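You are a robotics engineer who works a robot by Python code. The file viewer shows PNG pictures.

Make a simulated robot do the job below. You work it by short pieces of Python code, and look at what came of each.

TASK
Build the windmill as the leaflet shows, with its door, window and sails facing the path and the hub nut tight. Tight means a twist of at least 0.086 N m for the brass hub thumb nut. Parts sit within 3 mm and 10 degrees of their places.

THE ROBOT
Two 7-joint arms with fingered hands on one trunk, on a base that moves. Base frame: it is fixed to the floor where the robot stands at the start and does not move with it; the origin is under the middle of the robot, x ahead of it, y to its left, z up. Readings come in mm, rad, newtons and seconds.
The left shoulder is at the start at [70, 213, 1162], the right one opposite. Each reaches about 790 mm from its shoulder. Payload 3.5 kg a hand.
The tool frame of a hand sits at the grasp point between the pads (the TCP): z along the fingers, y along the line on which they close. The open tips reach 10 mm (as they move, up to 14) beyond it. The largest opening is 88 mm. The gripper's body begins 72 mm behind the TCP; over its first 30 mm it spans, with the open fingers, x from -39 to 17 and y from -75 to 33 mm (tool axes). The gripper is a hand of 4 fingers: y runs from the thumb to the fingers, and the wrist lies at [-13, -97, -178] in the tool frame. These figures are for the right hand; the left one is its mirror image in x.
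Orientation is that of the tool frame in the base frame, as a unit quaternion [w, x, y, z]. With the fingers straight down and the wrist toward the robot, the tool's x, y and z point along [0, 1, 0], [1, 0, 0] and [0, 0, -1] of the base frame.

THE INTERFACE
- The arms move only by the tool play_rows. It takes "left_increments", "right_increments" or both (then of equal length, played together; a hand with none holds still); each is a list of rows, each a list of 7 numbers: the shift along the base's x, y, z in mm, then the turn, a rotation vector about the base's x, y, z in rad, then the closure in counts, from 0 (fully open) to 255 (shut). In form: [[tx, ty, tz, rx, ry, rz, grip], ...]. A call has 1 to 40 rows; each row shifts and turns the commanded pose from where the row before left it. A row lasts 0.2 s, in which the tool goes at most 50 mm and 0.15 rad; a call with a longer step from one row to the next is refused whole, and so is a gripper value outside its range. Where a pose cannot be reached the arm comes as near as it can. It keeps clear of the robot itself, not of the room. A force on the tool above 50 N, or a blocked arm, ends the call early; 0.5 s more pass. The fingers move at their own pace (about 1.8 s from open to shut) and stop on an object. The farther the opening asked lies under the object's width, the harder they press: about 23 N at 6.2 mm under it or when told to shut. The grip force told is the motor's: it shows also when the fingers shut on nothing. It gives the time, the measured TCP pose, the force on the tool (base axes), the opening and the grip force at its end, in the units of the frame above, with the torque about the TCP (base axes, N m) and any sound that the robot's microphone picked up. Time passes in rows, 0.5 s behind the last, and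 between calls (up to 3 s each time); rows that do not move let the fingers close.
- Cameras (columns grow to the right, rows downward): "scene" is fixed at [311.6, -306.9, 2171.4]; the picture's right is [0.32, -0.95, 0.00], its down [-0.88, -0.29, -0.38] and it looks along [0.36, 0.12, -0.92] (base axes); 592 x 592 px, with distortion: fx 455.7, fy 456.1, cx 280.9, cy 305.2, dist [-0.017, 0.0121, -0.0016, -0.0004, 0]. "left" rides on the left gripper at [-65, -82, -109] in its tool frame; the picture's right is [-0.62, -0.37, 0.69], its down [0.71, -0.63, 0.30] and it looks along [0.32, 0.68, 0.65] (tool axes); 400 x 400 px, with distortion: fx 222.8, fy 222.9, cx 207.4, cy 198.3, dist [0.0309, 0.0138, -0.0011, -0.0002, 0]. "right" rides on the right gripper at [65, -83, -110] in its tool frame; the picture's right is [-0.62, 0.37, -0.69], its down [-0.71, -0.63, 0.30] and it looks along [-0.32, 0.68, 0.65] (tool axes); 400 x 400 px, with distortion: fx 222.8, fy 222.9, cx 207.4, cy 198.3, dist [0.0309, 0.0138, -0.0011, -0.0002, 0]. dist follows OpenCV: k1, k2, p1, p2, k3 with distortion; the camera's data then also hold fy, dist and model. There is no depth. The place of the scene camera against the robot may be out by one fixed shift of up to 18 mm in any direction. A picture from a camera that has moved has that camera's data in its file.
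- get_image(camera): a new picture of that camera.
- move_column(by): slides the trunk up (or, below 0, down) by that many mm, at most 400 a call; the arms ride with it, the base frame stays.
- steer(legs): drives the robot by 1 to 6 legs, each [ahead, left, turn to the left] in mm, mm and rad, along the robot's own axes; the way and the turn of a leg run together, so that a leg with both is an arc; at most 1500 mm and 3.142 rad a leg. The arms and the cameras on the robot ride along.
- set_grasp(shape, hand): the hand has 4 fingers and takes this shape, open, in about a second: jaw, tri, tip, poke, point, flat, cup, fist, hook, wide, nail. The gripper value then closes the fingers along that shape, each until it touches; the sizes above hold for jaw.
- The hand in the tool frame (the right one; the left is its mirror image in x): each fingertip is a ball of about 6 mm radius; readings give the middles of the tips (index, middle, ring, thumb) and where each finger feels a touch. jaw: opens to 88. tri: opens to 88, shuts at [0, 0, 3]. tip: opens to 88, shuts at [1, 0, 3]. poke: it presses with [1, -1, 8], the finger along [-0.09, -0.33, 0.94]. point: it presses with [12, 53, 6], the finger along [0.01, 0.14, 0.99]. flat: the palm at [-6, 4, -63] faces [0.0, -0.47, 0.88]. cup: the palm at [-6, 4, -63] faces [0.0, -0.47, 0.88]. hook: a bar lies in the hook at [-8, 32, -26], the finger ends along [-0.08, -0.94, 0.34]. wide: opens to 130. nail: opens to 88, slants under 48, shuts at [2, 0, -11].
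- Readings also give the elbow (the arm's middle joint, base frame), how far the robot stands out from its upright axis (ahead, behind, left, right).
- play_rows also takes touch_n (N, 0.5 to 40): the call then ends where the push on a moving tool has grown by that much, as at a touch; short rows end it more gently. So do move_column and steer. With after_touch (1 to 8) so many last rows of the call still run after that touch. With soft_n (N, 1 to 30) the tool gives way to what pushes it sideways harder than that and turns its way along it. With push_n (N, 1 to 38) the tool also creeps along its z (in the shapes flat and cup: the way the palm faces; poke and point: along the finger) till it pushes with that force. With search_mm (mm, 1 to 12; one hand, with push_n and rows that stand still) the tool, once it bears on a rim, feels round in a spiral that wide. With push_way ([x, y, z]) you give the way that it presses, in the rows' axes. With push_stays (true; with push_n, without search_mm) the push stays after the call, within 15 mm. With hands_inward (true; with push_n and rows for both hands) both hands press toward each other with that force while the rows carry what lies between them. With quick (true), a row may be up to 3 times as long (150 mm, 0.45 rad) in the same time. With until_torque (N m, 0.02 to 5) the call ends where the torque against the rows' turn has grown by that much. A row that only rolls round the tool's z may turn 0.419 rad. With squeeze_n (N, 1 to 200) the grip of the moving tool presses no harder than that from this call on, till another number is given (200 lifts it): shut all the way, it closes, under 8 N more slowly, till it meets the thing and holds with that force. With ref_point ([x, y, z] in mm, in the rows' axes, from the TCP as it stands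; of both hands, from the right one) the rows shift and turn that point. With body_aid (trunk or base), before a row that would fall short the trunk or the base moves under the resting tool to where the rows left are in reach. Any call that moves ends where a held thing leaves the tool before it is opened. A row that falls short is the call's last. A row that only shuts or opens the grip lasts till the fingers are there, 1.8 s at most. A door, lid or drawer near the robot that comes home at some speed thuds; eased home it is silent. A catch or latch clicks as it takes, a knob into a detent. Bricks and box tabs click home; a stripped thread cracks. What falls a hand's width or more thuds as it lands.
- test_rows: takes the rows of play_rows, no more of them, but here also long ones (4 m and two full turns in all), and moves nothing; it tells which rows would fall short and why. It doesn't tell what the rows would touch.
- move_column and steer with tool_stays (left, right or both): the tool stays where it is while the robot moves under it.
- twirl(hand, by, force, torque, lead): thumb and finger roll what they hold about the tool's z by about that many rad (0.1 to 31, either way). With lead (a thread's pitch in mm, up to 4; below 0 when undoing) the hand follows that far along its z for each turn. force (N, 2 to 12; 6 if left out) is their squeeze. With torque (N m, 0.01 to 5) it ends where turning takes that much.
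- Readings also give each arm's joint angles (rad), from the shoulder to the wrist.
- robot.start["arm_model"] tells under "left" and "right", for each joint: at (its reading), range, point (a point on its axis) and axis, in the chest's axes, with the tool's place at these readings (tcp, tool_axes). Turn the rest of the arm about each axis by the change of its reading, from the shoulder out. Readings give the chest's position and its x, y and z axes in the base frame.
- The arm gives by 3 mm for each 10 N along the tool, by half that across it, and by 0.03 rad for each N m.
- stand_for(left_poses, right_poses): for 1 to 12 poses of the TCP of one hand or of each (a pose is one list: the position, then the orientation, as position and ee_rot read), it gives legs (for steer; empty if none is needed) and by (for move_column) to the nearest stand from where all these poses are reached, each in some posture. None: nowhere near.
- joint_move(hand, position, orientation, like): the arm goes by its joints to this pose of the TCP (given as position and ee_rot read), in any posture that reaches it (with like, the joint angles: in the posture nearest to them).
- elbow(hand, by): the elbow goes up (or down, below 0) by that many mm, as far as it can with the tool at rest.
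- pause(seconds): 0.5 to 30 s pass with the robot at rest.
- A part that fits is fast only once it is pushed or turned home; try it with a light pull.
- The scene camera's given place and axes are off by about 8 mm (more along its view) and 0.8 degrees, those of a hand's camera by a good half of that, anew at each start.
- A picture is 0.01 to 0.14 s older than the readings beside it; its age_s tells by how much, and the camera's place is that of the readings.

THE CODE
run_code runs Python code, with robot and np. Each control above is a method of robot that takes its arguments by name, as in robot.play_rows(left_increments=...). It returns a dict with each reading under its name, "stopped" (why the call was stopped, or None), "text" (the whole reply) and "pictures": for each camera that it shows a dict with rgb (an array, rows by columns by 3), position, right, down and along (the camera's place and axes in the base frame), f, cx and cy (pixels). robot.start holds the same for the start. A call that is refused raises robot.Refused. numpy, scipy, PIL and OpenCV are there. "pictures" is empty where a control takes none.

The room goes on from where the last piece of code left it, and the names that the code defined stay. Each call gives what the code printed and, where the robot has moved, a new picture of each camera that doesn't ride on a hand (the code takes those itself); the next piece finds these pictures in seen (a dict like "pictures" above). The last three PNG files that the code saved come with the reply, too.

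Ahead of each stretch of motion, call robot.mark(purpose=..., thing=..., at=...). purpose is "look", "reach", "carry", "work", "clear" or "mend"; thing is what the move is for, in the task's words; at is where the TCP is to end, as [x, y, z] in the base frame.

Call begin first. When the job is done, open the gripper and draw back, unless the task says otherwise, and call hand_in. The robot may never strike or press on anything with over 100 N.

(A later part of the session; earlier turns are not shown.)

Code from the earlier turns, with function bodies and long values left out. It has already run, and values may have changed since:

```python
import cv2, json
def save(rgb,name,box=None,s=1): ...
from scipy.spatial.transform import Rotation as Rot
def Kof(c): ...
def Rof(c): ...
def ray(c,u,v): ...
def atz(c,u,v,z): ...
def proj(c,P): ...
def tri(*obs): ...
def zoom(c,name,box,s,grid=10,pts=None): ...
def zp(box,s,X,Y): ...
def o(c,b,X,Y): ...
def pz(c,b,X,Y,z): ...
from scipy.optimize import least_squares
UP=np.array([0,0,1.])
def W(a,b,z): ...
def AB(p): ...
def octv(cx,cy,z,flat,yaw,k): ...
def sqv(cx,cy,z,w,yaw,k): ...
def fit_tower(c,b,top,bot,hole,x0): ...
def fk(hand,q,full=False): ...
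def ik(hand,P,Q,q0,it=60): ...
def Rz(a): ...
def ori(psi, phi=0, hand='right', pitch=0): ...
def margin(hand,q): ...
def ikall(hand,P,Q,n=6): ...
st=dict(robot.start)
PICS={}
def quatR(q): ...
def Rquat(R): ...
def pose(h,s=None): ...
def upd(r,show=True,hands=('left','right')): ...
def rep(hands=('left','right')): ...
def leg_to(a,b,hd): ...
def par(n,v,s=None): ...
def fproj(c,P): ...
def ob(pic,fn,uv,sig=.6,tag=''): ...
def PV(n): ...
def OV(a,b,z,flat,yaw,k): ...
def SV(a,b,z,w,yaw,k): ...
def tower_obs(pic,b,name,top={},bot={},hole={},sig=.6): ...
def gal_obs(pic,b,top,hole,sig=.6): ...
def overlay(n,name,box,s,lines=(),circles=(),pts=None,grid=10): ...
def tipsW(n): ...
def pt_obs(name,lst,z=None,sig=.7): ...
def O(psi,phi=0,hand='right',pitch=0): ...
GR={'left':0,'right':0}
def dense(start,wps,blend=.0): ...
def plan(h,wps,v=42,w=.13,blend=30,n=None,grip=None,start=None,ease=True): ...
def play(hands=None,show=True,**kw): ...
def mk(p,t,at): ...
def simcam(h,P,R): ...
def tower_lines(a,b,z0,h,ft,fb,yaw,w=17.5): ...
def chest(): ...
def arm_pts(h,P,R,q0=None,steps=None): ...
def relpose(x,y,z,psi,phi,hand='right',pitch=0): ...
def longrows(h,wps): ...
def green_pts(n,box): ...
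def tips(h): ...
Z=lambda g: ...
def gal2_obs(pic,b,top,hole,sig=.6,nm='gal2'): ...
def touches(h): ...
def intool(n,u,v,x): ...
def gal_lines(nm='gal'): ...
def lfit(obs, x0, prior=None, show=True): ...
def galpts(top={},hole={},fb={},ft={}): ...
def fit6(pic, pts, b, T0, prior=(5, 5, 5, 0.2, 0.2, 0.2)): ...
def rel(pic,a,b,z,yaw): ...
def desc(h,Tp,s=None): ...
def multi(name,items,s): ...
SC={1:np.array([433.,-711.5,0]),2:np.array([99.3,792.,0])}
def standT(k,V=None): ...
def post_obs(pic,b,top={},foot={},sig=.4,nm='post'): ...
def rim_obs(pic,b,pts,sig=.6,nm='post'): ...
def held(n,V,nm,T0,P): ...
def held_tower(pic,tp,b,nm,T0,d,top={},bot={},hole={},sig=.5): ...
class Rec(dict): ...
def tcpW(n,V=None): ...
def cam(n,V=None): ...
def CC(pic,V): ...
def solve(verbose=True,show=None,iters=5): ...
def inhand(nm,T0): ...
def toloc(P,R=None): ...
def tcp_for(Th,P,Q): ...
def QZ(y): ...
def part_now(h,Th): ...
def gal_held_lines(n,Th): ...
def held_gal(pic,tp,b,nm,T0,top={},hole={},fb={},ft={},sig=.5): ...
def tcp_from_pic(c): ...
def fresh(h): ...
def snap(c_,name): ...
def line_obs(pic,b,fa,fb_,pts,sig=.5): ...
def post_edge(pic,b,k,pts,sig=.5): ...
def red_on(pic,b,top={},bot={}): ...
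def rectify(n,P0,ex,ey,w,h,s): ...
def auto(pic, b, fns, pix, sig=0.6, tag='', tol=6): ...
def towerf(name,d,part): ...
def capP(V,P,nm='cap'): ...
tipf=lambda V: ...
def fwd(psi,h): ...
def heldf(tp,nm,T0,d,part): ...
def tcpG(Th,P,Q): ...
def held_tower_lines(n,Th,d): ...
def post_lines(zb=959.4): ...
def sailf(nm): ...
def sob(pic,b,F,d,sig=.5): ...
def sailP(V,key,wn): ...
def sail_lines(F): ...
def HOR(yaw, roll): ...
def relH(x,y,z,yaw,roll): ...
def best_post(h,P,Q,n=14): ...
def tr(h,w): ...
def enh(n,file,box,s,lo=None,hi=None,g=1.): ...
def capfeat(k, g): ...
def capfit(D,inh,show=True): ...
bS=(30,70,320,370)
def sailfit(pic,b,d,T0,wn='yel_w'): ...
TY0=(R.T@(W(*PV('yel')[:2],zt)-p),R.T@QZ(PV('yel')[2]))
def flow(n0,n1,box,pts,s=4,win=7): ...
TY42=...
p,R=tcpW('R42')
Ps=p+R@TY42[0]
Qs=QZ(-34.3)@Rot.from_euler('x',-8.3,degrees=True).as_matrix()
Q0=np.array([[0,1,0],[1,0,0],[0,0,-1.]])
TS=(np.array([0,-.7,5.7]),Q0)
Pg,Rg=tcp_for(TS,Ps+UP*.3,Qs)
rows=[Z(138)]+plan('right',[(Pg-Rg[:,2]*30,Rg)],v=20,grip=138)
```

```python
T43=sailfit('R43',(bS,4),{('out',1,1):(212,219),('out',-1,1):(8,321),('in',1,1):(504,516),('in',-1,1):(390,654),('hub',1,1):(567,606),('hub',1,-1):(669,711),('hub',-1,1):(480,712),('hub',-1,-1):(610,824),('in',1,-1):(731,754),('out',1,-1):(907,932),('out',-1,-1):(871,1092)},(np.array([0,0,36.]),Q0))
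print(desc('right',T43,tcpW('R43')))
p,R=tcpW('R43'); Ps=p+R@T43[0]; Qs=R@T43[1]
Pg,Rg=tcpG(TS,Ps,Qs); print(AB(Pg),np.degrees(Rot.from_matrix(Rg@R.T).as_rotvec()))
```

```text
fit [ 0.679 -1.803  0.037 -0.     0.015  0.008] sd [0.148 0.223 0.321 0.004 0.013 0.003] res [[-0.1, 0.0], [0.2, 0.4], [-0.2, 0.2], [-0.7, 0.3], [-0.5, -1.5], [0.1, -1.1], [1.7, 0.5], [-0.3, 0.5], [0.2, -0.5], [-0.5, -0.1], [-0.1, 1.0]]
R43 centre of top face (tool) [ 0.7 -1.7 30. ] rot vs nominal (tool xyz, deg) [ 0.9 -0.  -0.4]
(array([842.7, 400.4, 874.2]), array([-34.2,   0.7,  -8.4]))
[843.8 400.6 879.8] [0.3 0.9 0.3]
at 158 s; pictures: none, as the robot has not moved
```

```python
Qs=Qs@Rot.from_euler('y',-.5,degrees=True).as_matrix(); Pg,Rg=tcpG(TS,Ps,Qs)
mk('mend','yellow sail',toloc(Pg))
play(right=plan('right',[(Pg,Rg)],v=10,grip=135,start=tcpW('R43')))
snap('right','R44'); zoom(PICS['R44'],'a.png',bS,4); print(st['right_fingertips'])
```

```text
t 159.0 stopped: None | robot [98.0, 657.7, 0.231] [243.4 618.8] chest z 1163.3
  right AB [841.8 400.2 880.1] F [ 0.2 -0.   0.4] T [-0.01, -0.01, -0.01] w 42.6 gf 0.0 q [2.08, -0.194, 0.099, 1.482, 0.55, -0.171, 0.553]
   left_touch [[-3.1, 23.4, 3.6], [9.2, 27.5, 3.4], [23.0, 24.8, 0.6], [1.5, -27.4, 2.4]]
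  >> ['left_touch: [[-3.1, 23.4, 3.6], [9.2, 27.5, 3.4], [23.0, 24.8, 0.6], [1.5, -27.4, 2.4]]', "right joints allow a turn about the tool's z of: [1.222, -2.269]"]
[[7.0, 27.1, 3.1], [-7.4, 27.6, 2.8], [-21.0, -5.3, -46.6], [0.4, -27.5, 3.0]]
at 159 s; pictures: scene, a.png
```

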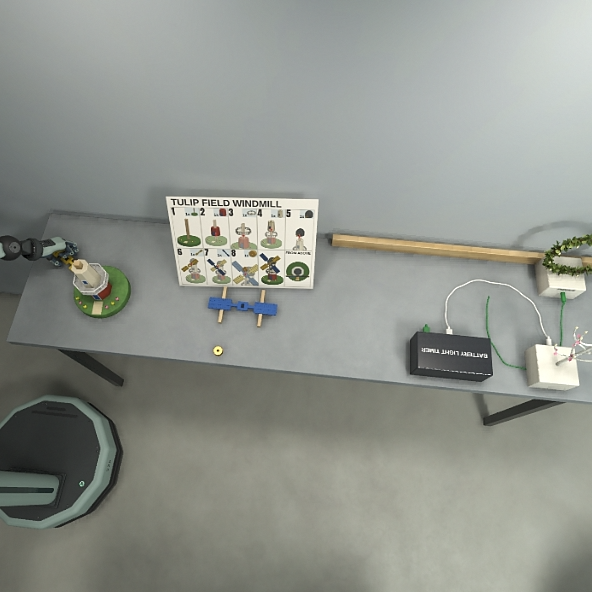

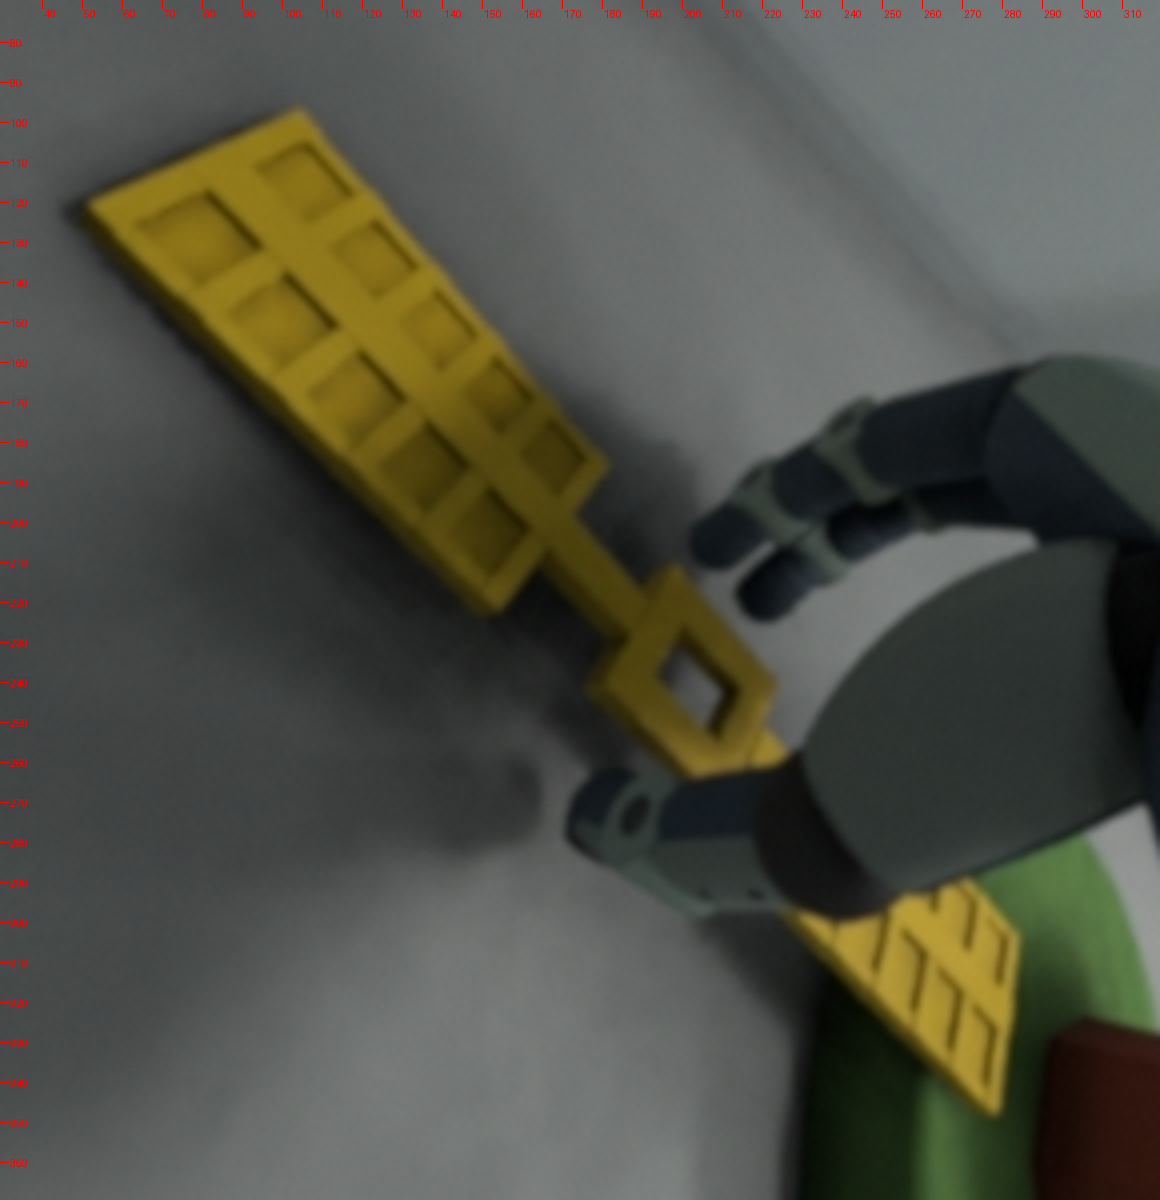

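```python
T44=sailfit('R44',(bS,4),{('out',1,1):(301,107),('out',-1,1):(86,204),('in',1,1):(610,463),('in',-1,1):(499,606),('hub',1,1):(678,563),('hub',1,-1):(779,685),('hub',-1,1):(595,681),('out',1,-1):(1023,934),('out',-1,-1):(1000,1114)},TS)
overlay('R44','a.png',(150,170,270,310),8,circles=[(t,6) for t in tipsW('R44')],lines=[[tcpW('R44')[0]+tcpW('R44')[1]@(T44[0]+T44[1]@np.array([sx*14.35,sy*16.25,z])) for sx,sy in[(1,1),(1,-1),(-1,-1),(-1,1),(1,1)]] for z in(0,6)])
```

```text
fit [-0.448  0.243 -0.003  0.008  0.007 -0.001] sd [0.135 0.218 0.254 0.003 0.011 0.002] res [[0.1, 0.6], [-0.3, -0.0], [-0.0, -0.1], [-0.7, 0.9], [-0.7, -1.2], [1.0, -1.2], [1.5, -0.2], [-0.5, 0.2], [-0.5, 0.7]]
R44 centre of top face (tool) [-0.5 -0.4 -0.3] rot vs nominal (tool xyz, deg) [0.4 0.4 0. ]
at 159 s; pictures: a.png
```

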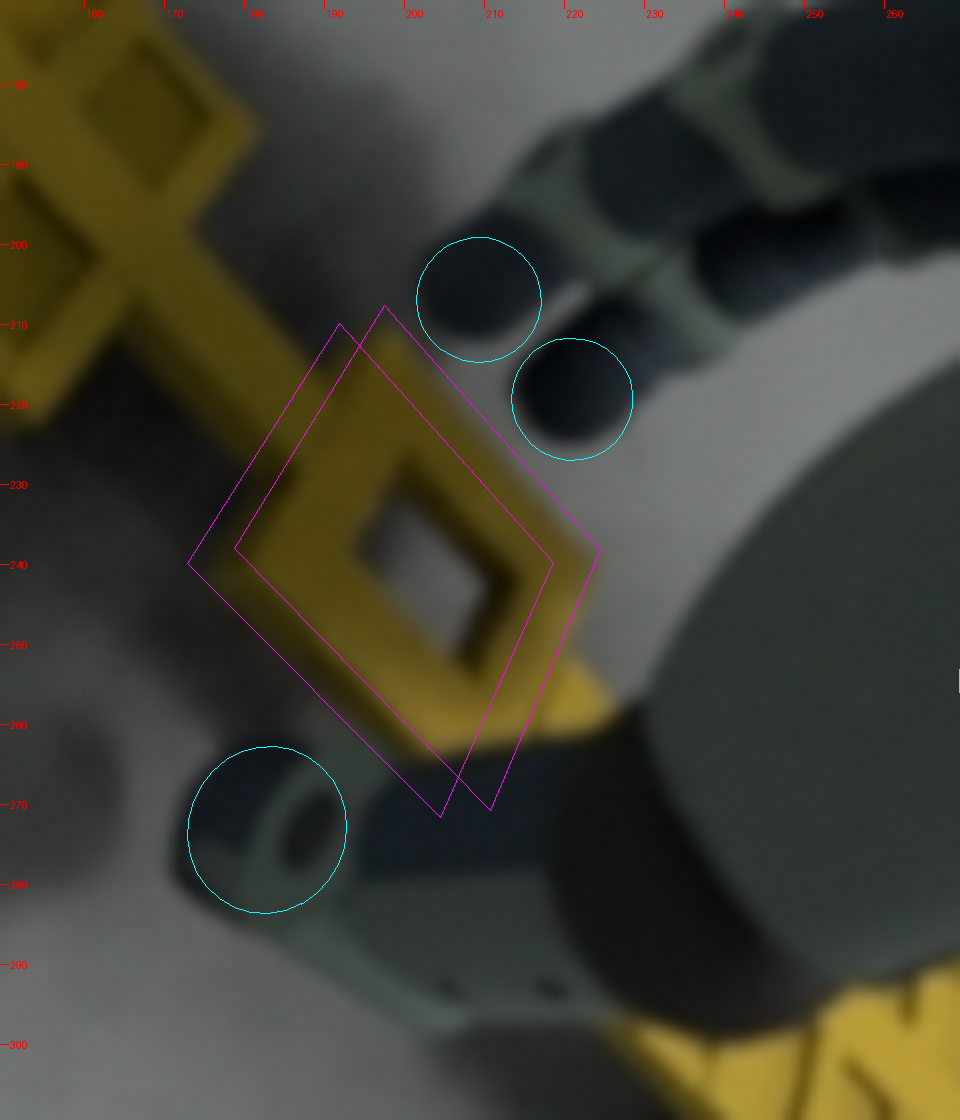

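```python
def fit6(pic,pts,b,T0,prior=(5,5,5,.2,.2,.2)):
    p,R=tcpW(pic); t0_,R0_=T0
    def mkT(x): return t0_+x[:3],R0_@Rot.from_rotvec(x[3:]).as_matrix()
    def fn(P): 
        def g(x): t,Q=mkT(x); return p+R@(t+Q@P)
        return g
    with np.printoptions(precision=3): x=lfit([(pic,fn(P),zp(*b,*uv)) for P,uv in pts],np.zeros(6),prior)
    return mkT(x)
print(PV('s5'),tcpW('R44')[0]-PICS['R44']['tcp'][0])
d44={('out',1,1):(301,107),('out',-1,1):(86,204),('in',1,1):(610,463),('in',-1,1):(499,606),('hub',1,1):(678,563),('hub',1,-1):(779,685),('hub',-1,1):(595,681),('out',1,-1):(1023,934),('out',-1,-1):(1000,1114)}
T44=sailfit('R44',(bS,4),d44,TS)
def sailov(n,T,file,box,s,wn='yel_w',tips=True,extra=[]):
    p,R=tcpW(n); f=lambda P:p+R@(T[0]+T[1]@np.array(P)); cyc=[(1,1),(1,-1),(-1,-1),(-1,1),(1,1)]; d=PV('sail_d'); w=PV(wn)
    Ls=[[f([sx*d[0]/2,sy*d[1]/2,z]) for sx,sy in cyc] for z in(0,d[2])]+[[f([sx*w[0]/2,sy*w[1]/2,d[2]]) for sx,sy in cyc]]
    Ls+=[[f([sx*d[5],s_*y_,d[6]]) for sx,y_ in[(1,d[3]),(1,d[4]),(-1,d[4]),(-1,d[3]),(1,d[3])]] for s_ in(1,-1)]
    overlay(n,file,box,s,circles=[(t,6) for t in tipsW(n)] if tips else [],lines=Ls+extra)
sailov('R44',T44,'a.png',(150,170,270,310),8)
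enh('R44','b.png',(150,170,270,310),8,10,130,.7)
```

```text
[0.6 0.3 0.1] [ 0.6  1.  -0. ]
fit [-1.537  0.058  0.167  0.008  0.007 -0.002] sd [0.135 0.218 0.254 0.003 0.011 0.002] res [[0.1, 0.6], [-0.3, -0.0], [-0.0, -0.1], [-0.7, 0.9], [-0.7, -1.2], [1.0, -1.2], [1.5, -0.2], [-0.5, 0.2], [-0.5, 0.7]]
R44 centre of top face (tool) [-1.6 -0.6 -0.1] rot vs nominal (tool xyz, deg) [0.4 0.4 0.1]
at 159 s; pictures: a.png, b.png
```

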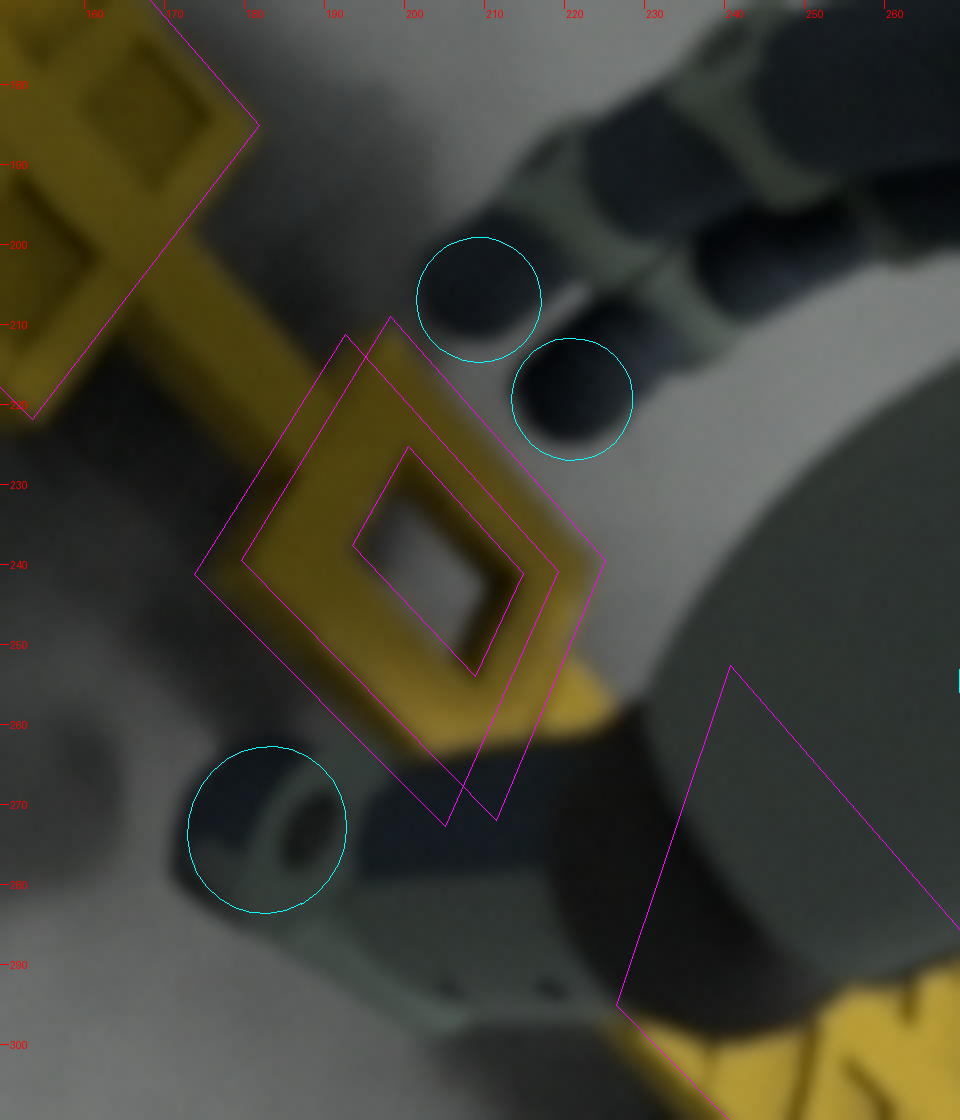

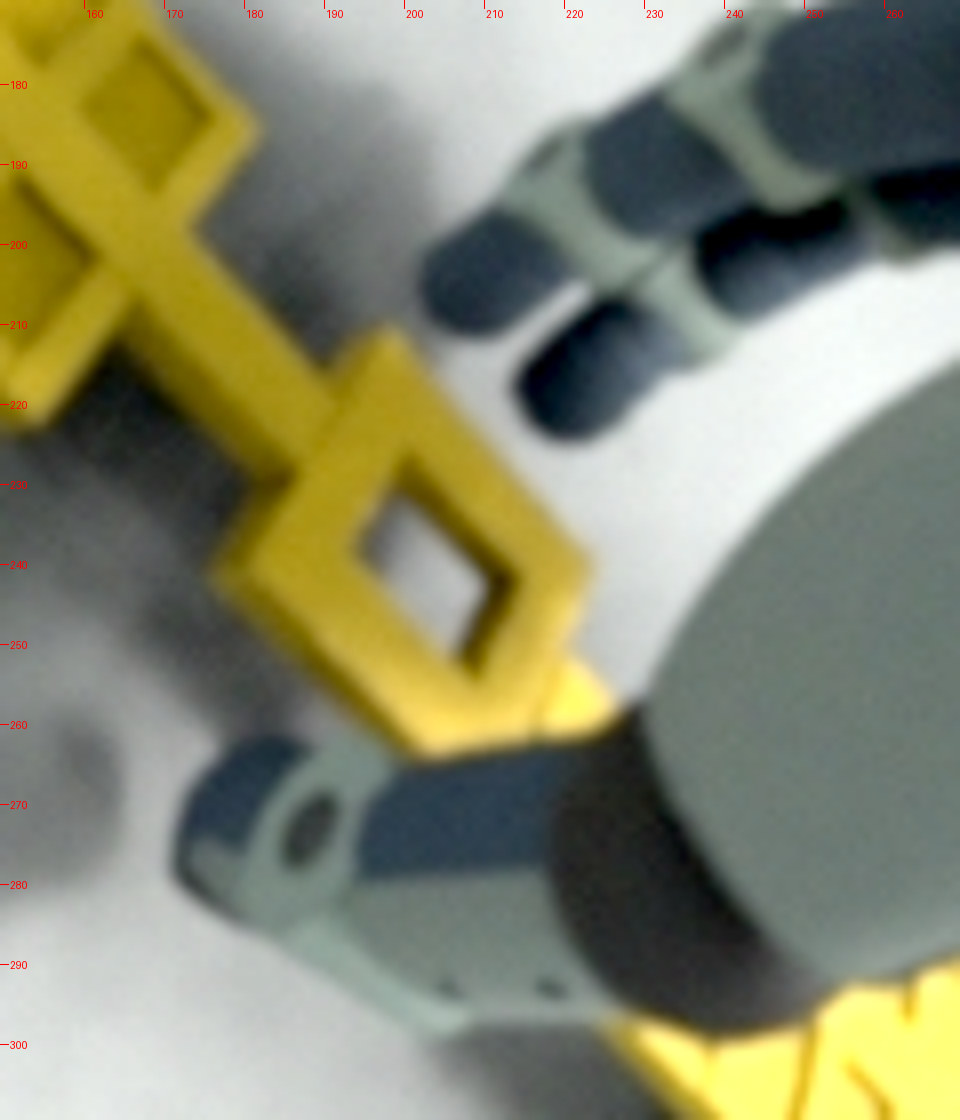

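```python
p,R=pose('right'); d=R@np.array([-.8,0,-.6])
mk('mend','yellow sail',p+UP*20)
play(right=[[*d,0,0,0,255],Z(255),Z(255)],squeeze_n=8)
snap('right','R45'); print(st['right_fingertips'])
sailov('R45',T44,'a.png',bS,4,tips=False)
```

```text
t 160.1 stopped: None | robot [98.0, 657.7, 0.231] [243.4 618.8] chest z 1163.3
  right AB [840.8 400.1 881.4] F [-0.4 -0.4  0.8] T [-0.01, -0.01, -0.04] w 24.0 gf 8.0 q [2.082, -0.192, 0.099, 1.485, 0.55, -0.169, 0.553]
   left_touch [[-2.2, 23.0, 3.0], [9.3, 28.3, 3.2], [22.6, 24.4, 0.1], [1.0, -26.3, 2.0]]
   right_touch [[7.1, 11.5, 4.3], [-8.2, 12.3, 2.6], None, [0.2, -15.9, 2.9]]
  >> ['left_mean force: [-0.14, 0.06, -1.06]', 'left_touch: [[-2.2, 23.0, 3.0], [9.3, 28.3, 3.2], [22.6, 24.4, 0.1], [1.0, -26.3, 2.0]]', 'right_mean force: [-0.21, -0.16, 0.41]', 'right_touch: [[7.1, 11.5, 4.3], [-8.2, 12.3, 2.6], -, [0.2, -15.9, 2.9]]', "right joints allow a turn about the tool's z of: [1.222, -2.269]"]
[[7.1, 16.6, 3.8], [-7.4, 16.6, 3.7], [-21.0, -6.2, -46.2], [0.4, -20.7, 3.4]]
at 160 s; pictures: scene, a.png
```

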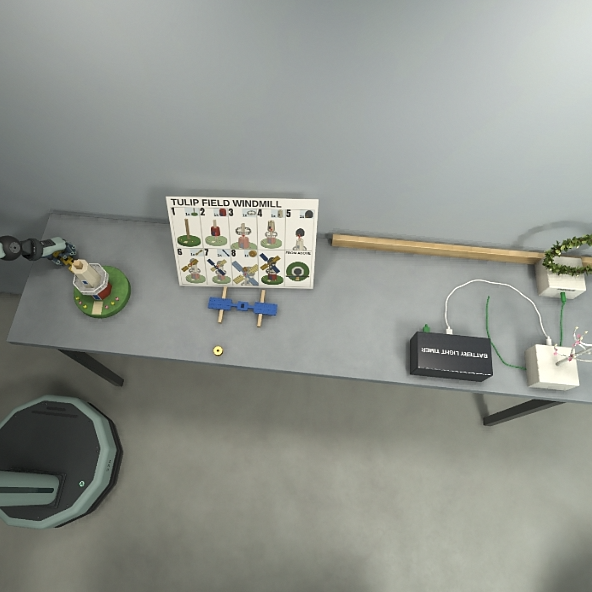

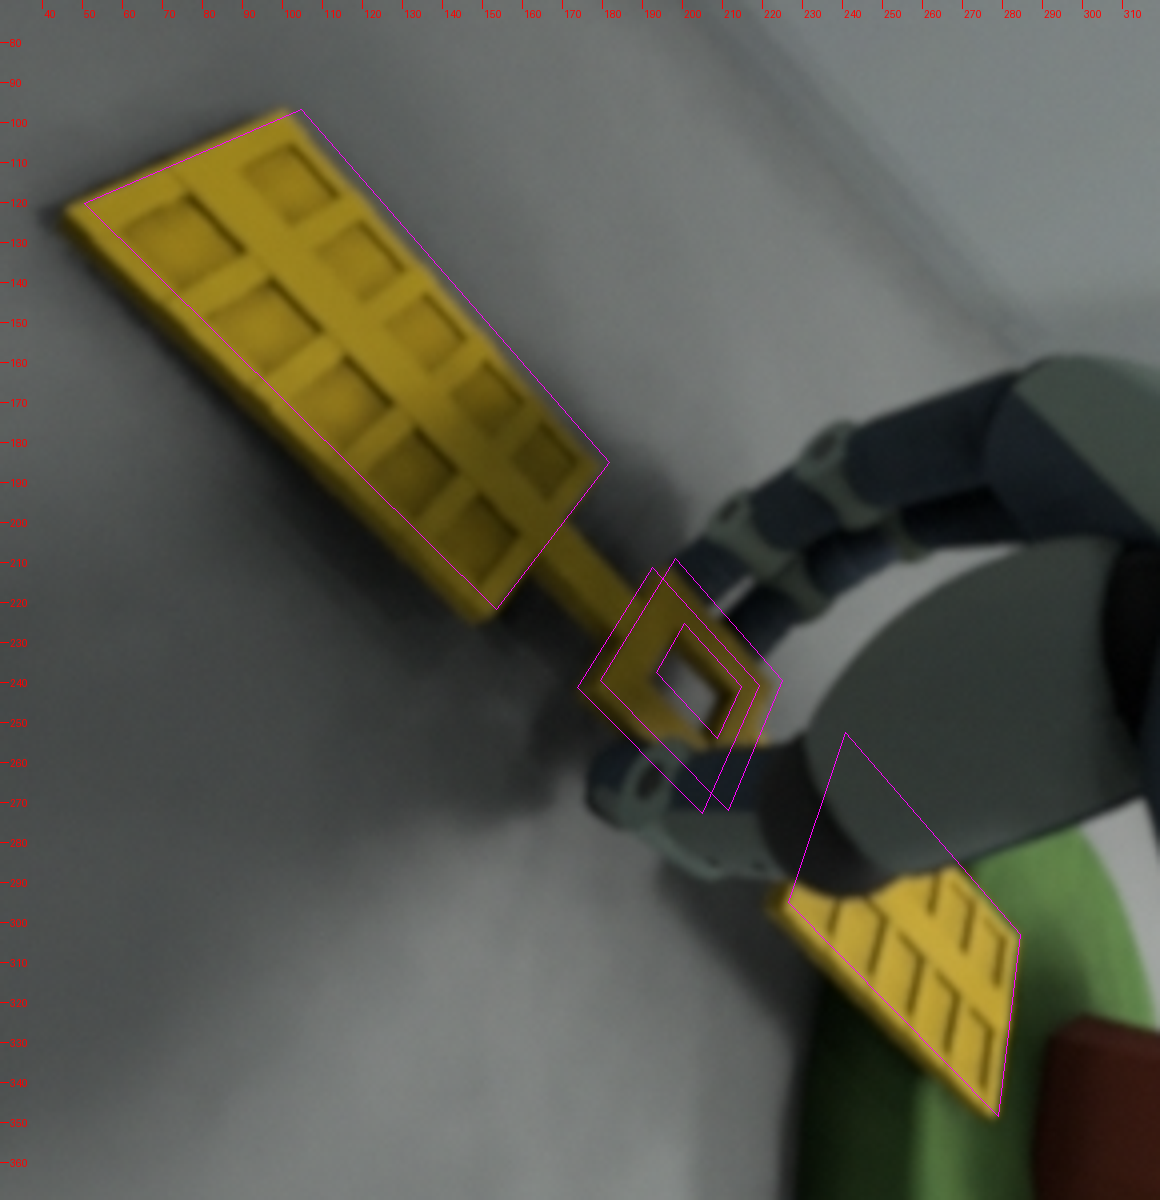

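```python
p,R=pose('right'); mk('carry','yellow sail',p+UP*25)
play(right=[[0,0,5,0,0,0,255],[0,0,10,0,0,0,255],[0,0,10,0,0,0,255]])
snap('right','R46')
upd(robot.pause(seconds=1.0),False); snap('right','R47'); print(st.get('right_touch'),st['right_fingertips'])
ptsS=[(180,240),(290,180),(470,530),(545,460),(700,690),(970,1050),(980,950),(640,800)]
with np.printoptions(precision=2): print(flow('R45','R46',bS,ptsS,win=5).tolist()); print(flow('R46','R47',bS,ptsS,win=5).round(2).tolist())
zoom(PICS['R47'],'a.png',bS,4)
```

```text
t 161.2 stopped: None | robot [98.0, 657.7, 0.231] [243.4 618.8] chest z 1163.3
  right AB [842.7 400.3 905.5] F [-0.3  0.2  0. ] T [-0.01, 0.01, 0.01] w 25.0 gf 8.0 q [2.152, -0.187, 0.108, 1.517, 0.548, -0.201, 0.536]
   left_touch [[-3.5, 23.5, 2.2], [9.4, 27.5, 2.6], [22.3, 25.0, 0.6], [1.0, -27.0, 2.8]]
   right_touch [[6.7, 12.8, 2.3], [-6.4, 12.1, 2.7], None, [-0.2, -15.0, 2.2]]
  >> ['left_touch: [[-3.5, 23.5, 2.2], [9.4, 27.5, 2.6], [22.3, 25.0, 0.6], [1.0, -27.0, 2.8]]', 'right_touch: [[6.7, 12.8, 2.3], [-6.4, 12.1, 2.7], -, [-0.2, -15.0, 2.2]]', "right joints allow a turn about the tool's z of: [0.873, -2.269]"]
[[7.2, 13.2, 2.7], [-7.0, 12.8, 1.8], None, [1.1, -14.8, 3.4]] [[7.3, 16.9, 3.8], [-7.4, 16.6, 3.7], [-21.5, -3.4, -54.6], [0.6, -19.4, 3.0]]
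[[-2.3229904174804688, -1.5265350341796875], [-2.8289947509765625, -14.36376953125], [4.3241119384765625, 222.41082763671875], [-13.170928955078125, 17.614242553710938], [1.5624237060546875, -2.45098876953125], [1.460906982421875, -3.654937744140625], [7.751617431640625, -13.343658447265625], [1.580352783203125, -2.472930908203125]]
[[0.8700000047683716, 0.28999999165534973], [2.569999933242798, 0.2199999988079071], [-3.930000066757202, 0.30000001192092896], [-1.0499999523162842, -0.23999999463558197], [-0.8299999833106995, -0.47999998927116394], [-1.399999976158142, 1.600000023841858], [-1.1100000143051147, 2.4600000381469727], [-0.25, -0.8299999833106995]]
at 162 s; pictures: scene, a.png
```

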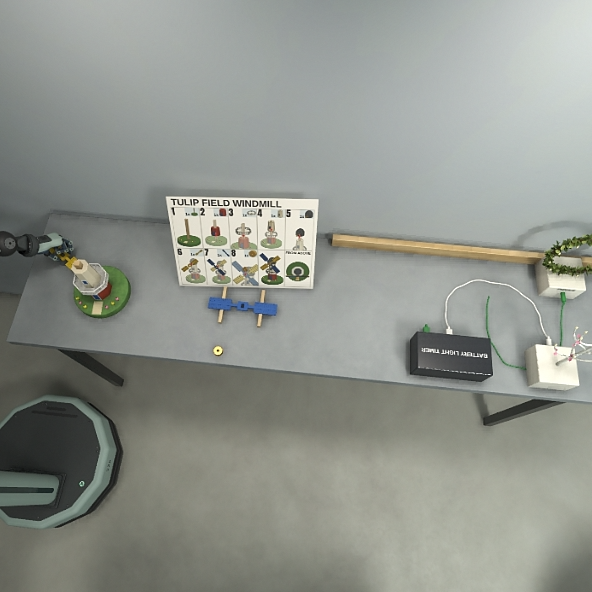

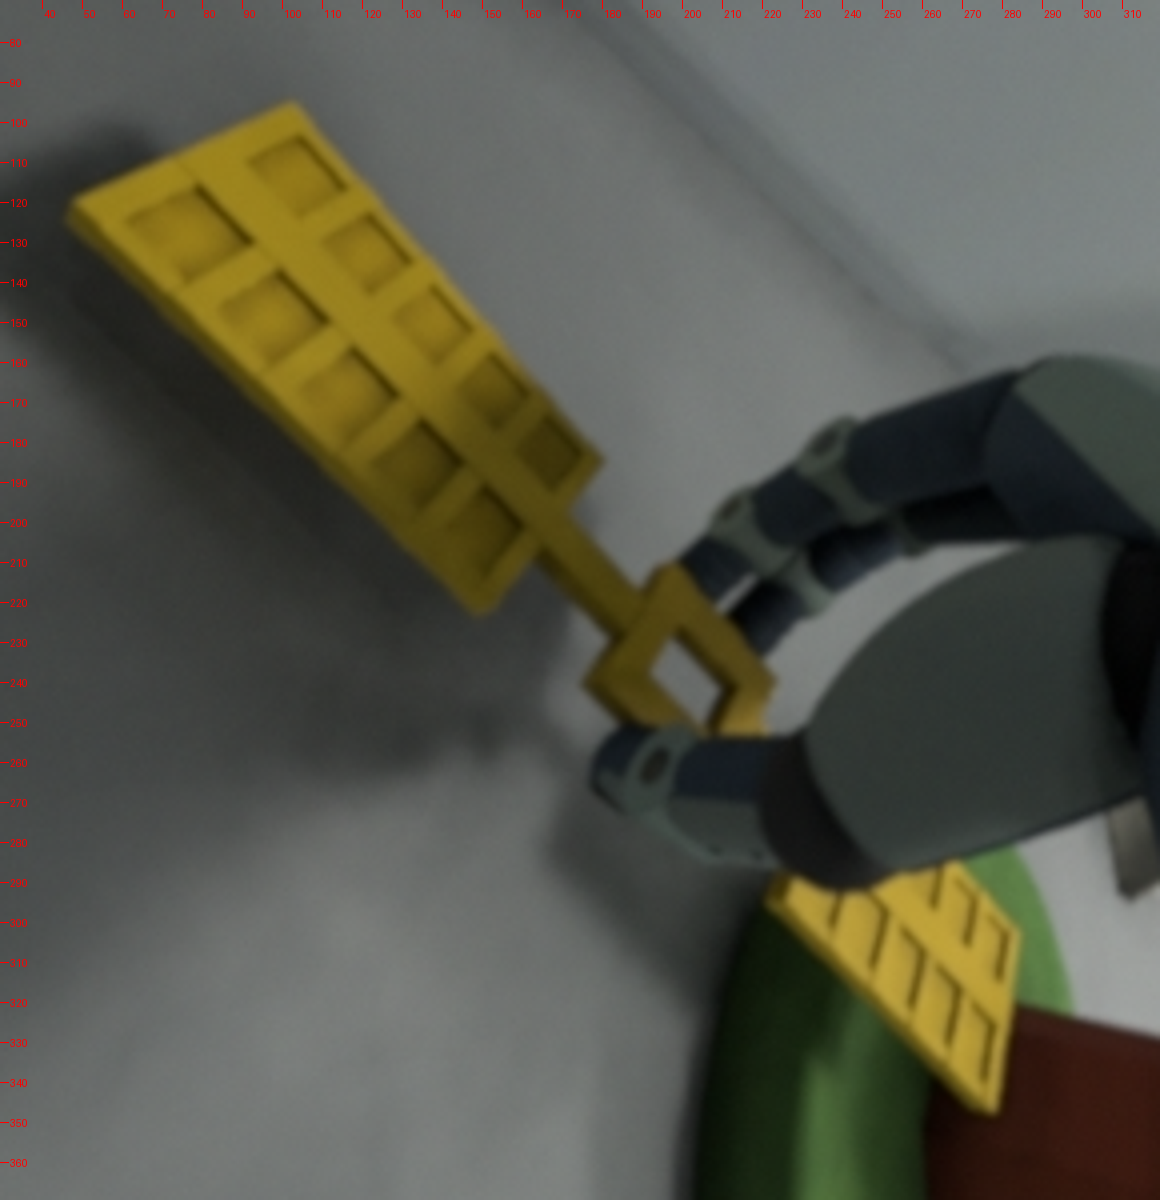

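```python
def chroma(n,col='y'):
    a=np.asarray(PICS[n]['rgb']).astype(np.float32)+4
    return ((a[...,0]+a[...,1])/2-a[...,2])/a.sum(2) if col=='y' else (a[...,2]-a[...,0])/a.sum(2)
def shifts(n0,n1,cs,r=9,col='y'):
    A,B=[cv2.resize(chroma(n,col),None,fx=8,fy=8,interpolation=cv2.INTER_CUBIC) for n in(n0,n1)]; out=[]
    for (x,y) in cs:
        x=int(x*8);y=int(y*8);R_=r*8;m=64
        t=A[y-R_:y+R_,x-R_:x+R_]; s=cv2.matchTemplate(B[y-R_-m:y+R_+m,x-R_-m:x+R_+m],t,cv2.TM_CCOEFF_NORMED); j,i=np.unravel_index(s.argmax(),s.shape); out.append(((i-m)/8,(j-m)/8))
    return out
cs=[(103,96),(48,121),(180,184),(151,222),(197,212),(177,241),(284,303),(279,347)]
for a_,b_ in (('R44','R45'),('R45','R46'),('R46','R47')): print(a_,b_,shifts(a_,b_,cs))
```

```text
R44 R45 [(np.float64(-3.75), np.float64(0.125)), (np.float64(-5.375), np.float64(1.25)), (np.float64(-2.25), np.float64(0.75)), (np.float64(-2.375), np.float64(1.875)), (np.float64(-0.875), np.float64(1.125)), (np.float64(-2.0), np.float64(1.375)), (np.float64(-0.5), np.float64(0.375)), (np.float64(-0.75), np.float64(0.625))]
R45 R46 [(np.float64(-0.5), np.float64(-0.875)), (np.float64(-0.875), np.float64(0.125)), (np.float64(-0.25), np.float64(-1.0)), (np.float64(0.375), np.float64(-1.75)), (np.float64(2.0), np.float64(-0.5)), (np.float64(3.25), np.float64(-1.25)), (np.float64(0.875), np.float64(-3.25)), (np.float64(1.625), np.float64(-0.875))]
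R46 R47 [(np.float64(2.375), np.float64(-1.125)), (np.float64(2.625), np.float64(-2.375)), (np.float64(0.375), np.float64(-1.0)), (np.float64(-0.5), np.float64(-1.625)), (np.float64(0.0), np.float64(-0.5)), (np.float64(-0.75), np.float64(-0.875)), (np.float64(-0.375), np.float64(1.75)), (np.float64(-1.25), np.float64(2.5))]
at 162 s; pictures: none, as the robot has not moved
```

```python
from scipy.spatial import ConvexHull
from scipy.ndimage import map_coordinates
from matplotlib.path import Path as MPath
```

```text
Traceback (most recent call last):
  File "code123", line 3, in <module>
    from matplotlib.path import Path as MPath
ModuleNotFoundError: No module named 'matplotlib'
at 162 s; pictures: none, as the robot has not moved
```

```python
from scipy.spatial import ConvexHull
from scipy.ndimage import map_coordinates
SD=dict(hw=26.8,hl=31.5,t=5.,bi=36.1,bo=105.,bw=36.4,bt=4.6)
def sboxes(d):
    # z=0 is the underside, ribs at +z
    return [(-d['hw']/2,d['hw']/2,-d['hl']/2,d['hl']/2,0,d['t']),(-d['bw']/2,d['bw']/2,d['bi'],d['bo'],0,d['bt']),(-d['bw']/2,d['bw']/2,-d['bo'],-d['bi'],0,d['bt'])]
def bverts(b): return np.array([[b[i],b[2+j],b[4+k]] for i in(0,1) for j in(0,1) for k in(0,1)],float)
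def yel_img(n,col):
    a=np.asarray(PICS[n]['rgb']).astype(np.float32)
    return ((a[...,0]+a[...,1])/2-a[...,2]) if col=='y' else (a[...,2]-a[...,0])
OCC_TRI=[(170,248),(228,250),(245,215),(285,200),(275,160),(400,160),(400,400),(330,400),(318,300),(316,272),(240,296),(222,288),(200,290),(170,275)]
def edge_obs(n,T,d,col='y',occ=[OCC_TRI],rng_=4.,step=2.5,thr=14):
    c=cam(n); p,R=tcpW(n); f=lambda P:fproj(c,p+(R@(T[0][:,None]+T[1]@np.atleast_2d(P).T)).T); I=yel_img(n,col); out=[]
    for bi,b in enumerate(sboxes(d)):
        Vv=bverts(b); uv=f(Vv); hv=ConvexHull(uv).vertices; cen=uv.mean(0)
        for i,j in zip(hv,np.roll(hv,-1)):
            L=np.linalg.norm(uv[i]-uv[j])
            if L<8: continue
            for s in np.arange(3,L-3,step)/L:
                P=Vv[i]*(1-s)+Vv[j]*s
                if abs(P[0])<7.5 and abs(P[1])<50: continue
                q,q2=f(np.array([P,P+(Vv[j]-Vv[i])*.01])); t=(q2-q)/np.linalg.norm(q2-q); nn=np.array([t[1],-t[0]]); nn*=np.sign(nn@(q-cen))
                if not(5<q[0]<394 and 5<q[1]<394) or any(cv2.pointPolygonTest(np.array(o,np.float32),(float(q[0]),float(q[1])),False)>=0 for o in occ): continue
                u=np.arange(-rng_-2,rng_+2.01,.1); pr=map_coordinates(I,[q[1]+u*nn[1],q[0]+u*nn[0]],order=3,mode='nearest')
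                g=(pr[:-20]-pr[20:]); 
                # outermost strong drop
                lo=np.median(pr[-10:]); hi=pr.max()
                if hi-lo<thr or lo>thr*.8: continue
                k=np.where(pr>lo+min(.5*(hi-lo),22))[0][-1]; k2=max(k-14,0); lev=(pr[k2]+lo)/2; k=np.where(pr>lev)[0][-1]
                if abs(u[k])>rng_: continue
                out.append((n,bi,i,j,s,q+u[k]*nn,nn))
    return out
def outfit(Ts,d=None,free=(),col='y',occ=[OCC_TRI],its=3,show=True):
    d=dict(d or SD); Ts=dict(Ts); names=list(Ts)
    for it in range(its):
        E={n:edge_obs(n,Ts[n],d,col,occ if not isinstance(occ,dict) else occ[n],rng_=5 if it==0 else 2.5) for n in names}; C={n:(cam(n),tcpW(n)) for n in names}
        def up(x):
            d2=dict(d); 
            for k,v in zip(free,x[6*len(names):]): d2[k]=d[k]+v
            return {n:(Ts[n][0]+x[6*i:6*i+3],Ts[n][1]@Rot.from_rotvec(x[6*i+3:6*i+6]).as_matrix()) for i,n in enumerate(names)},d2
        def f(x):
            T2,d2=up(x); B=[bverts(b) for b in sboxes(d2)]; r=[]
            for n in names:
                c,(p,R)=C[n]; P=np.array([B[bi][i]*(1-s)+B[bi][j]*s for _,bi,i,j,s,q,nn in E[n]]); uv=fproj(c,p+(R@(T2[n][0][:,None]+T2[n][1]@P.T)).T)
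                r.append(((uv-np.array([e[5] for e in E[n]]))*np.array([e[6] for e in E[n]])).sum(1))
            r.append(x[6*len(names):]*.3); return np.concatenate(r)
        s=least_squares(f,np.zeros(6*len(names)+len(free)),loss='soft_l1',f_scale=.4); Ts,d=up(s.x)
    if show:
        print('rms',np.sqrt((s.fun**2).mean()).round(2),{k:round(float(v),1) for k,v in d.items()})
        for n in names: T=Ts[n]; print(n,len(E[n]),'mid-plane centre',(T[0]+T[1]@np.array([0,0,d['t']/2])).round(2),'rot',np.degrees(Rot.from_matrix(T[1]@Q0.T).as_rotvec()).round(2))
    return Ts,d,E
OCC43=[(145,300),(175,275),(228,250),(245,215),(285,200),(275,160),(400,160),(400,400),(330,400),(318,300),(316,272),(240,303),(200,325),(150,330)]
OCC44=[(168,258),(228,254),(245,215),(285,200),(275,160),(400,160),(400,400),(330,400),(318,300),(316,275),(240,303),(200,302),(168,285)]
T0s={'R43':T43,'R44':T44,'R45':T44,'R46':T44,'R47':T44}
Ts,SD2,E=outfit(T0s,free=('hw','hl','bi','bw','bt','t'),occ={'R43':[OCC43],'R44':[OCC44],'R45':[OCC_TRI],'R46':[OCC_TRI],'R47':[OCC_TRI]},its=4)
zoom(PICS['R47'],'a.png',bS,4,pts=[e[5] for e in E['R47']])
```

```text
rms 0.26 {'hw': 28.5, 'hl': 32.3, 't': 4.8, 'bi': 35.7, 'bo': 105.0, 'bw': 36.9, 'bt': 3.5}
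R43 161 mid-plane centre [-0.7 -2.8 31.1] rot [ 2.2  1.  -0.7]
R44 180 mid-plane centre [-1.8 -1.1  2. ] rot [ 1.4  1.9 -0.5]
R45 181 mid-plane centre [-1.1 -2.7  1.8] rot [ 0.8  1.6 -0.8]
R46 165 mid-plane centre [-1.  -1.5  1.3] rot [ 0.6  1.8 -1.9]
R47 169 mid-plane centre [-0.6 -1.5  1.5] rot [-0.4  1.5 -0.6]
at 162 s; pictures: a.png
```

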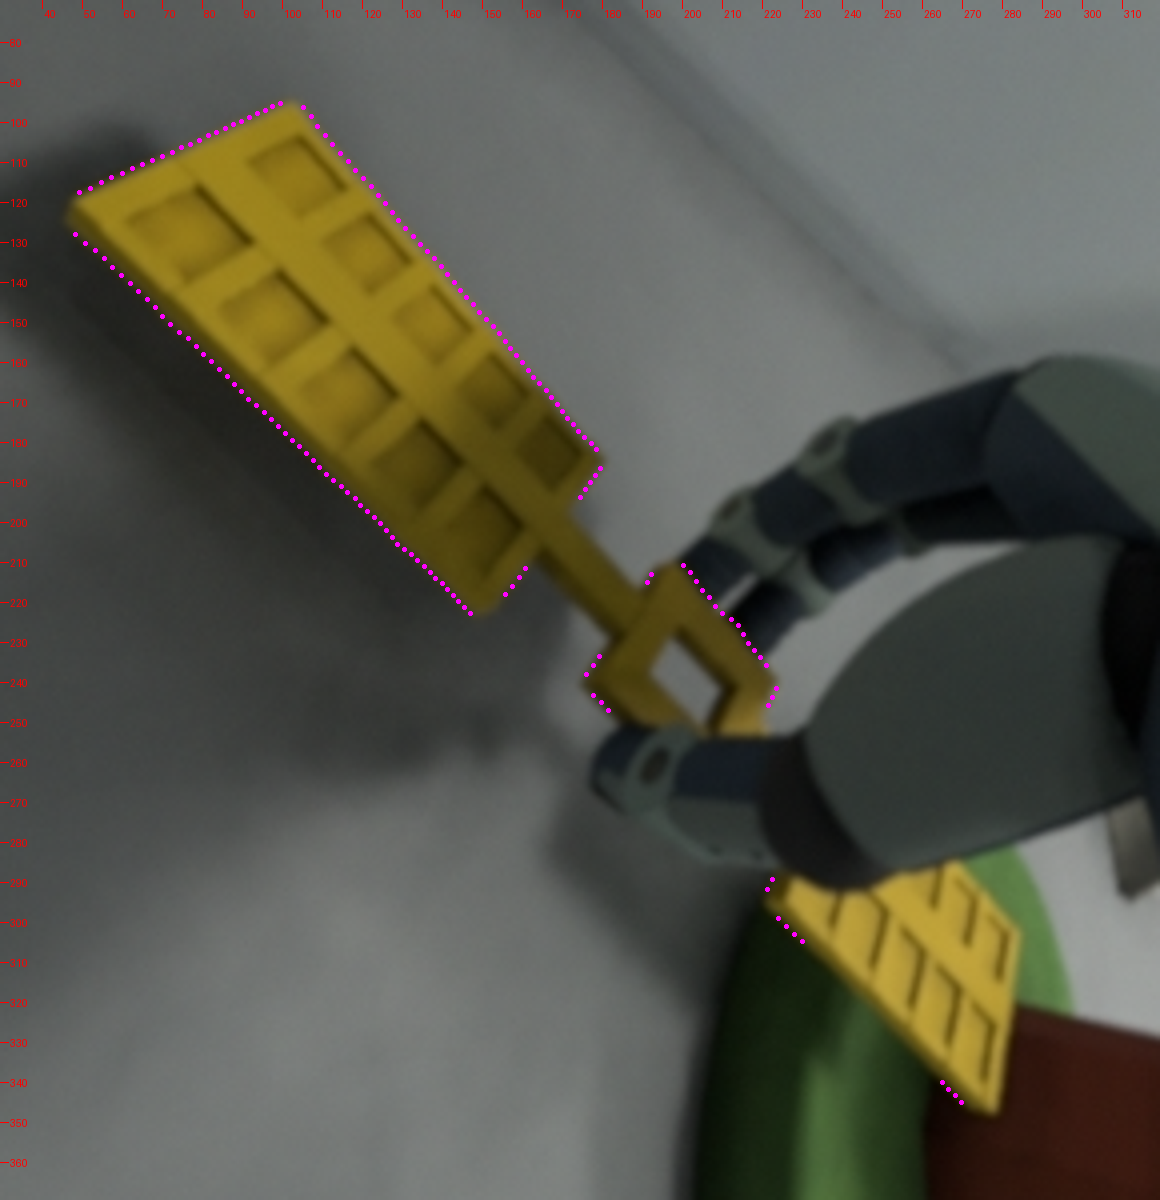

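```python
p,R=pose('right')
wR=[(p+UP*150,R),relpose(570,-250,1150,-35,0)]
print(tr('right',wR)); mk('carry','yellow sail',wR[-1][0])
play(right=plan('right',wR,v=42,blend=50))
snap('right','R48')
Ts,_,E=outfit({'R48':Ts['R47']},d=SD2); TY=Ts['R48']
zoom(PICS['R48'],'a.png',bS,4,pts=[e[5] for e in E['R48']])
```

```text
ok
t 164.4 stopped: None | robot [98.0, 657.7, 0.231] [243.4 618.8] chest z 1163.3
  right AB [ 813.6  370.4 1152.2] F [-1.  -0.7 -0.3] T [0.01, -0.02, -0.02] w 23.2 gf 8.0 q [2.766, -0.026, 0.112, 1.637, 0.499, -0.548, 0.328]
   left_touch [[-3.0, 22.3, 2.4], [9.2, 27.5, 2.6], [22.8, 25.3, 0.9], [1.5, -27.0, 1.2]]
   right_touch [[7.1, 12.0, 3.1], [-7.7, 12.6, 2.8], None, [1.8, -15.5, 3.3]]
  >> ['left_touch: [[-3.0, 22.3, 2.4], [9.2, 27.5, 2.6], [22.8, 25.3, 0.9], [1.5, -27.0, 1.2]]', 'right_touch: [[7.1, 12.0, 3.1], [-7.7, 12.6, 2.8], -, [1.8, -15.5, 3.3]]', "right joints allow a turn about the tool's z of: [0.698, -2.094]"]
rms 0.33 {'hw': 28.5, 'hl': 32.3, 't': 4.8, 'bi': 35.7, 'bo': 105.0, 'bw': 36.9, 'bt': 3.5}
R48 203 mid-plane centre [-0.4 -1.3  0.5] rot [-0.2  0.5 -0.1]
at 164 s; pictures: scene, a.png
```

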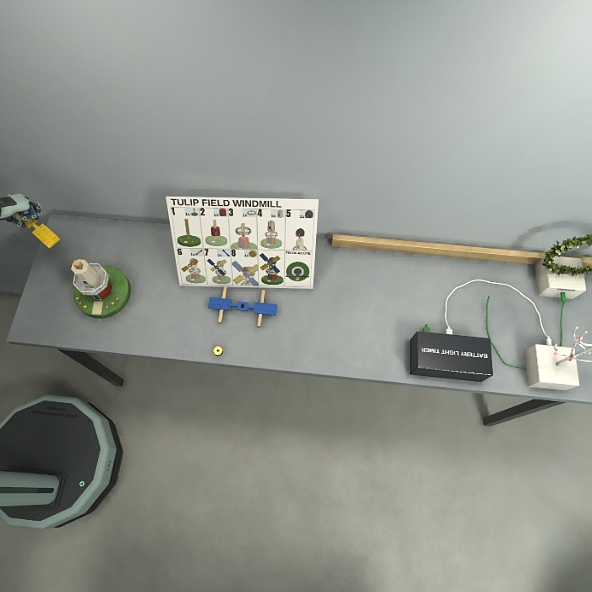

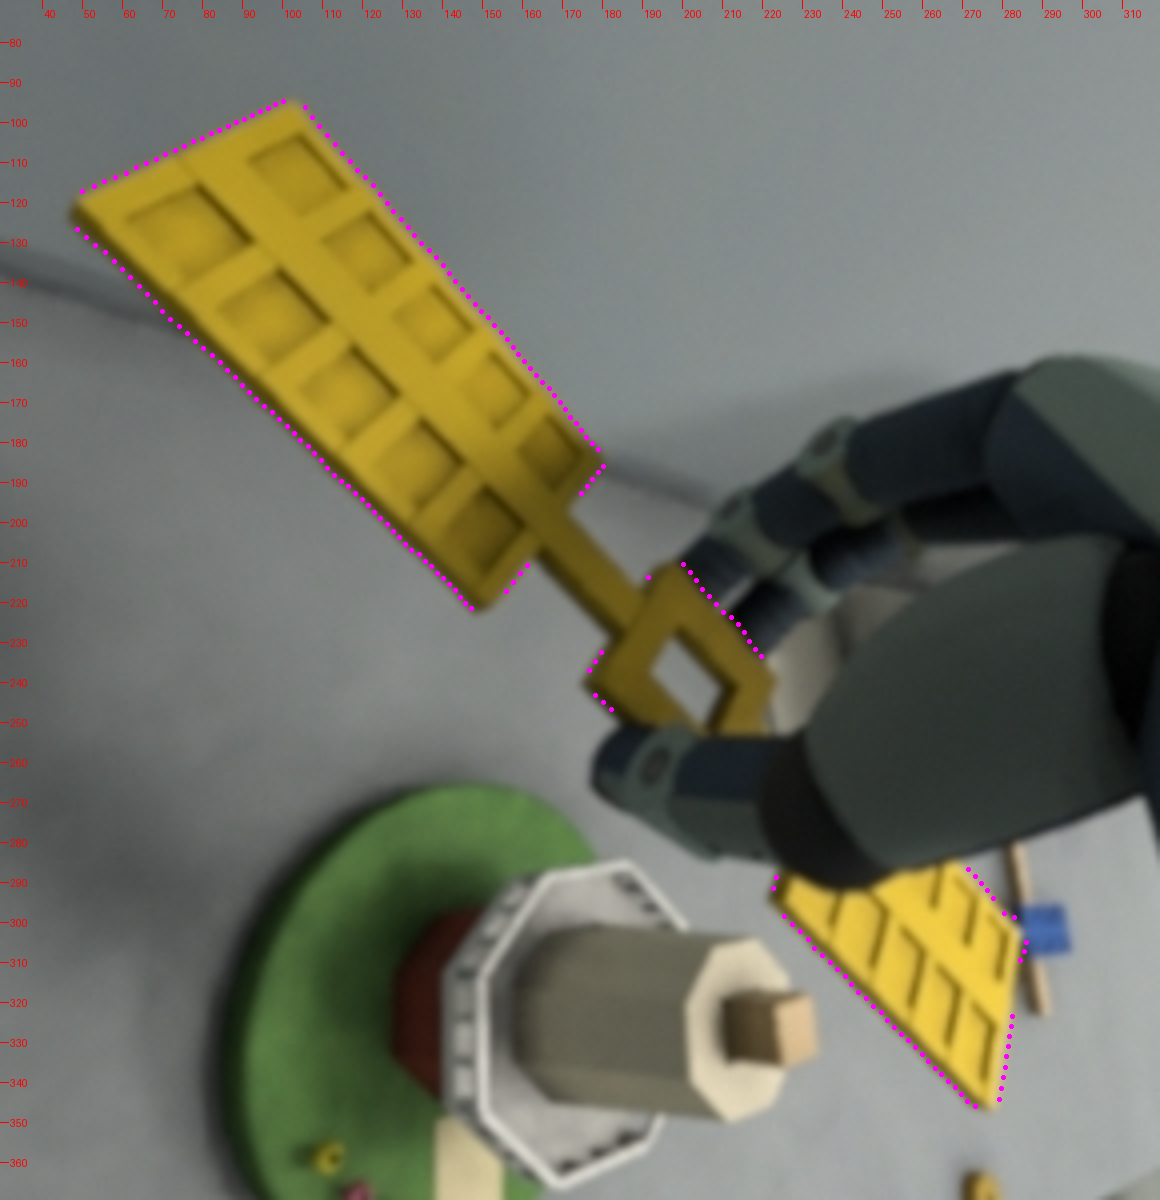

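```python
overlay('R48','a.png',(70,250,250,400),6,lines=post_lines())
mk('carry','cap',W(750,251,1134))
upd(robot.steer(legs=[leg_to(182,128,0)]))
STAND=6; par('s6',[0,0,0],[1.5,1.5,.1]); SC[6]=np.array(st['robot x, y, heading'][:2]+[0.])
snap('left','L49'); snap('right','R49'); snap('scene','S49')
overlay('L49','b.png',(0,0,400,400),2.5,lines=post_lines()); zoom(PICS['R49'],'c.png',(0,0,400,400),2.5)
```

```text
t 167.6 stopped: None | robot [148.5, 165.4, 0.226] [181.9 127.8] chest z 1164.0
  left AB [ 748.2  252.  1132.8] F [ 1.2 -0.5 -0.5] T [-0.05, -0.01, -0.01] w 44.6 gf 15.8 q [2.529, -0.047, 0.707, 1.41, 1.189, -0.483, 0.283]
  right AB [ 751.1 -120.6 1151. ] F [ 0.7  0.2 -0.4] T [0.02, -0.02, 0.0] w 22.3 gf 8.1 q [2.765, -0.026, 0.112, 1.637, 0.501, -0.548, 0.328]
   left_touch [[-3.5, 23.2, 2.8], [7.4, 27.4, 2.4], [23.5, 24.5, -0.8], [-0.1, -26.8, 1.6]]
   right_touch [[7.0, 13.3, 3.0], [-7.0, 14.3, 3.0], None, [-0.4, -15.2, 3.6]]
at 168 s; pictures: scene, a.png, b.png, c.png
```

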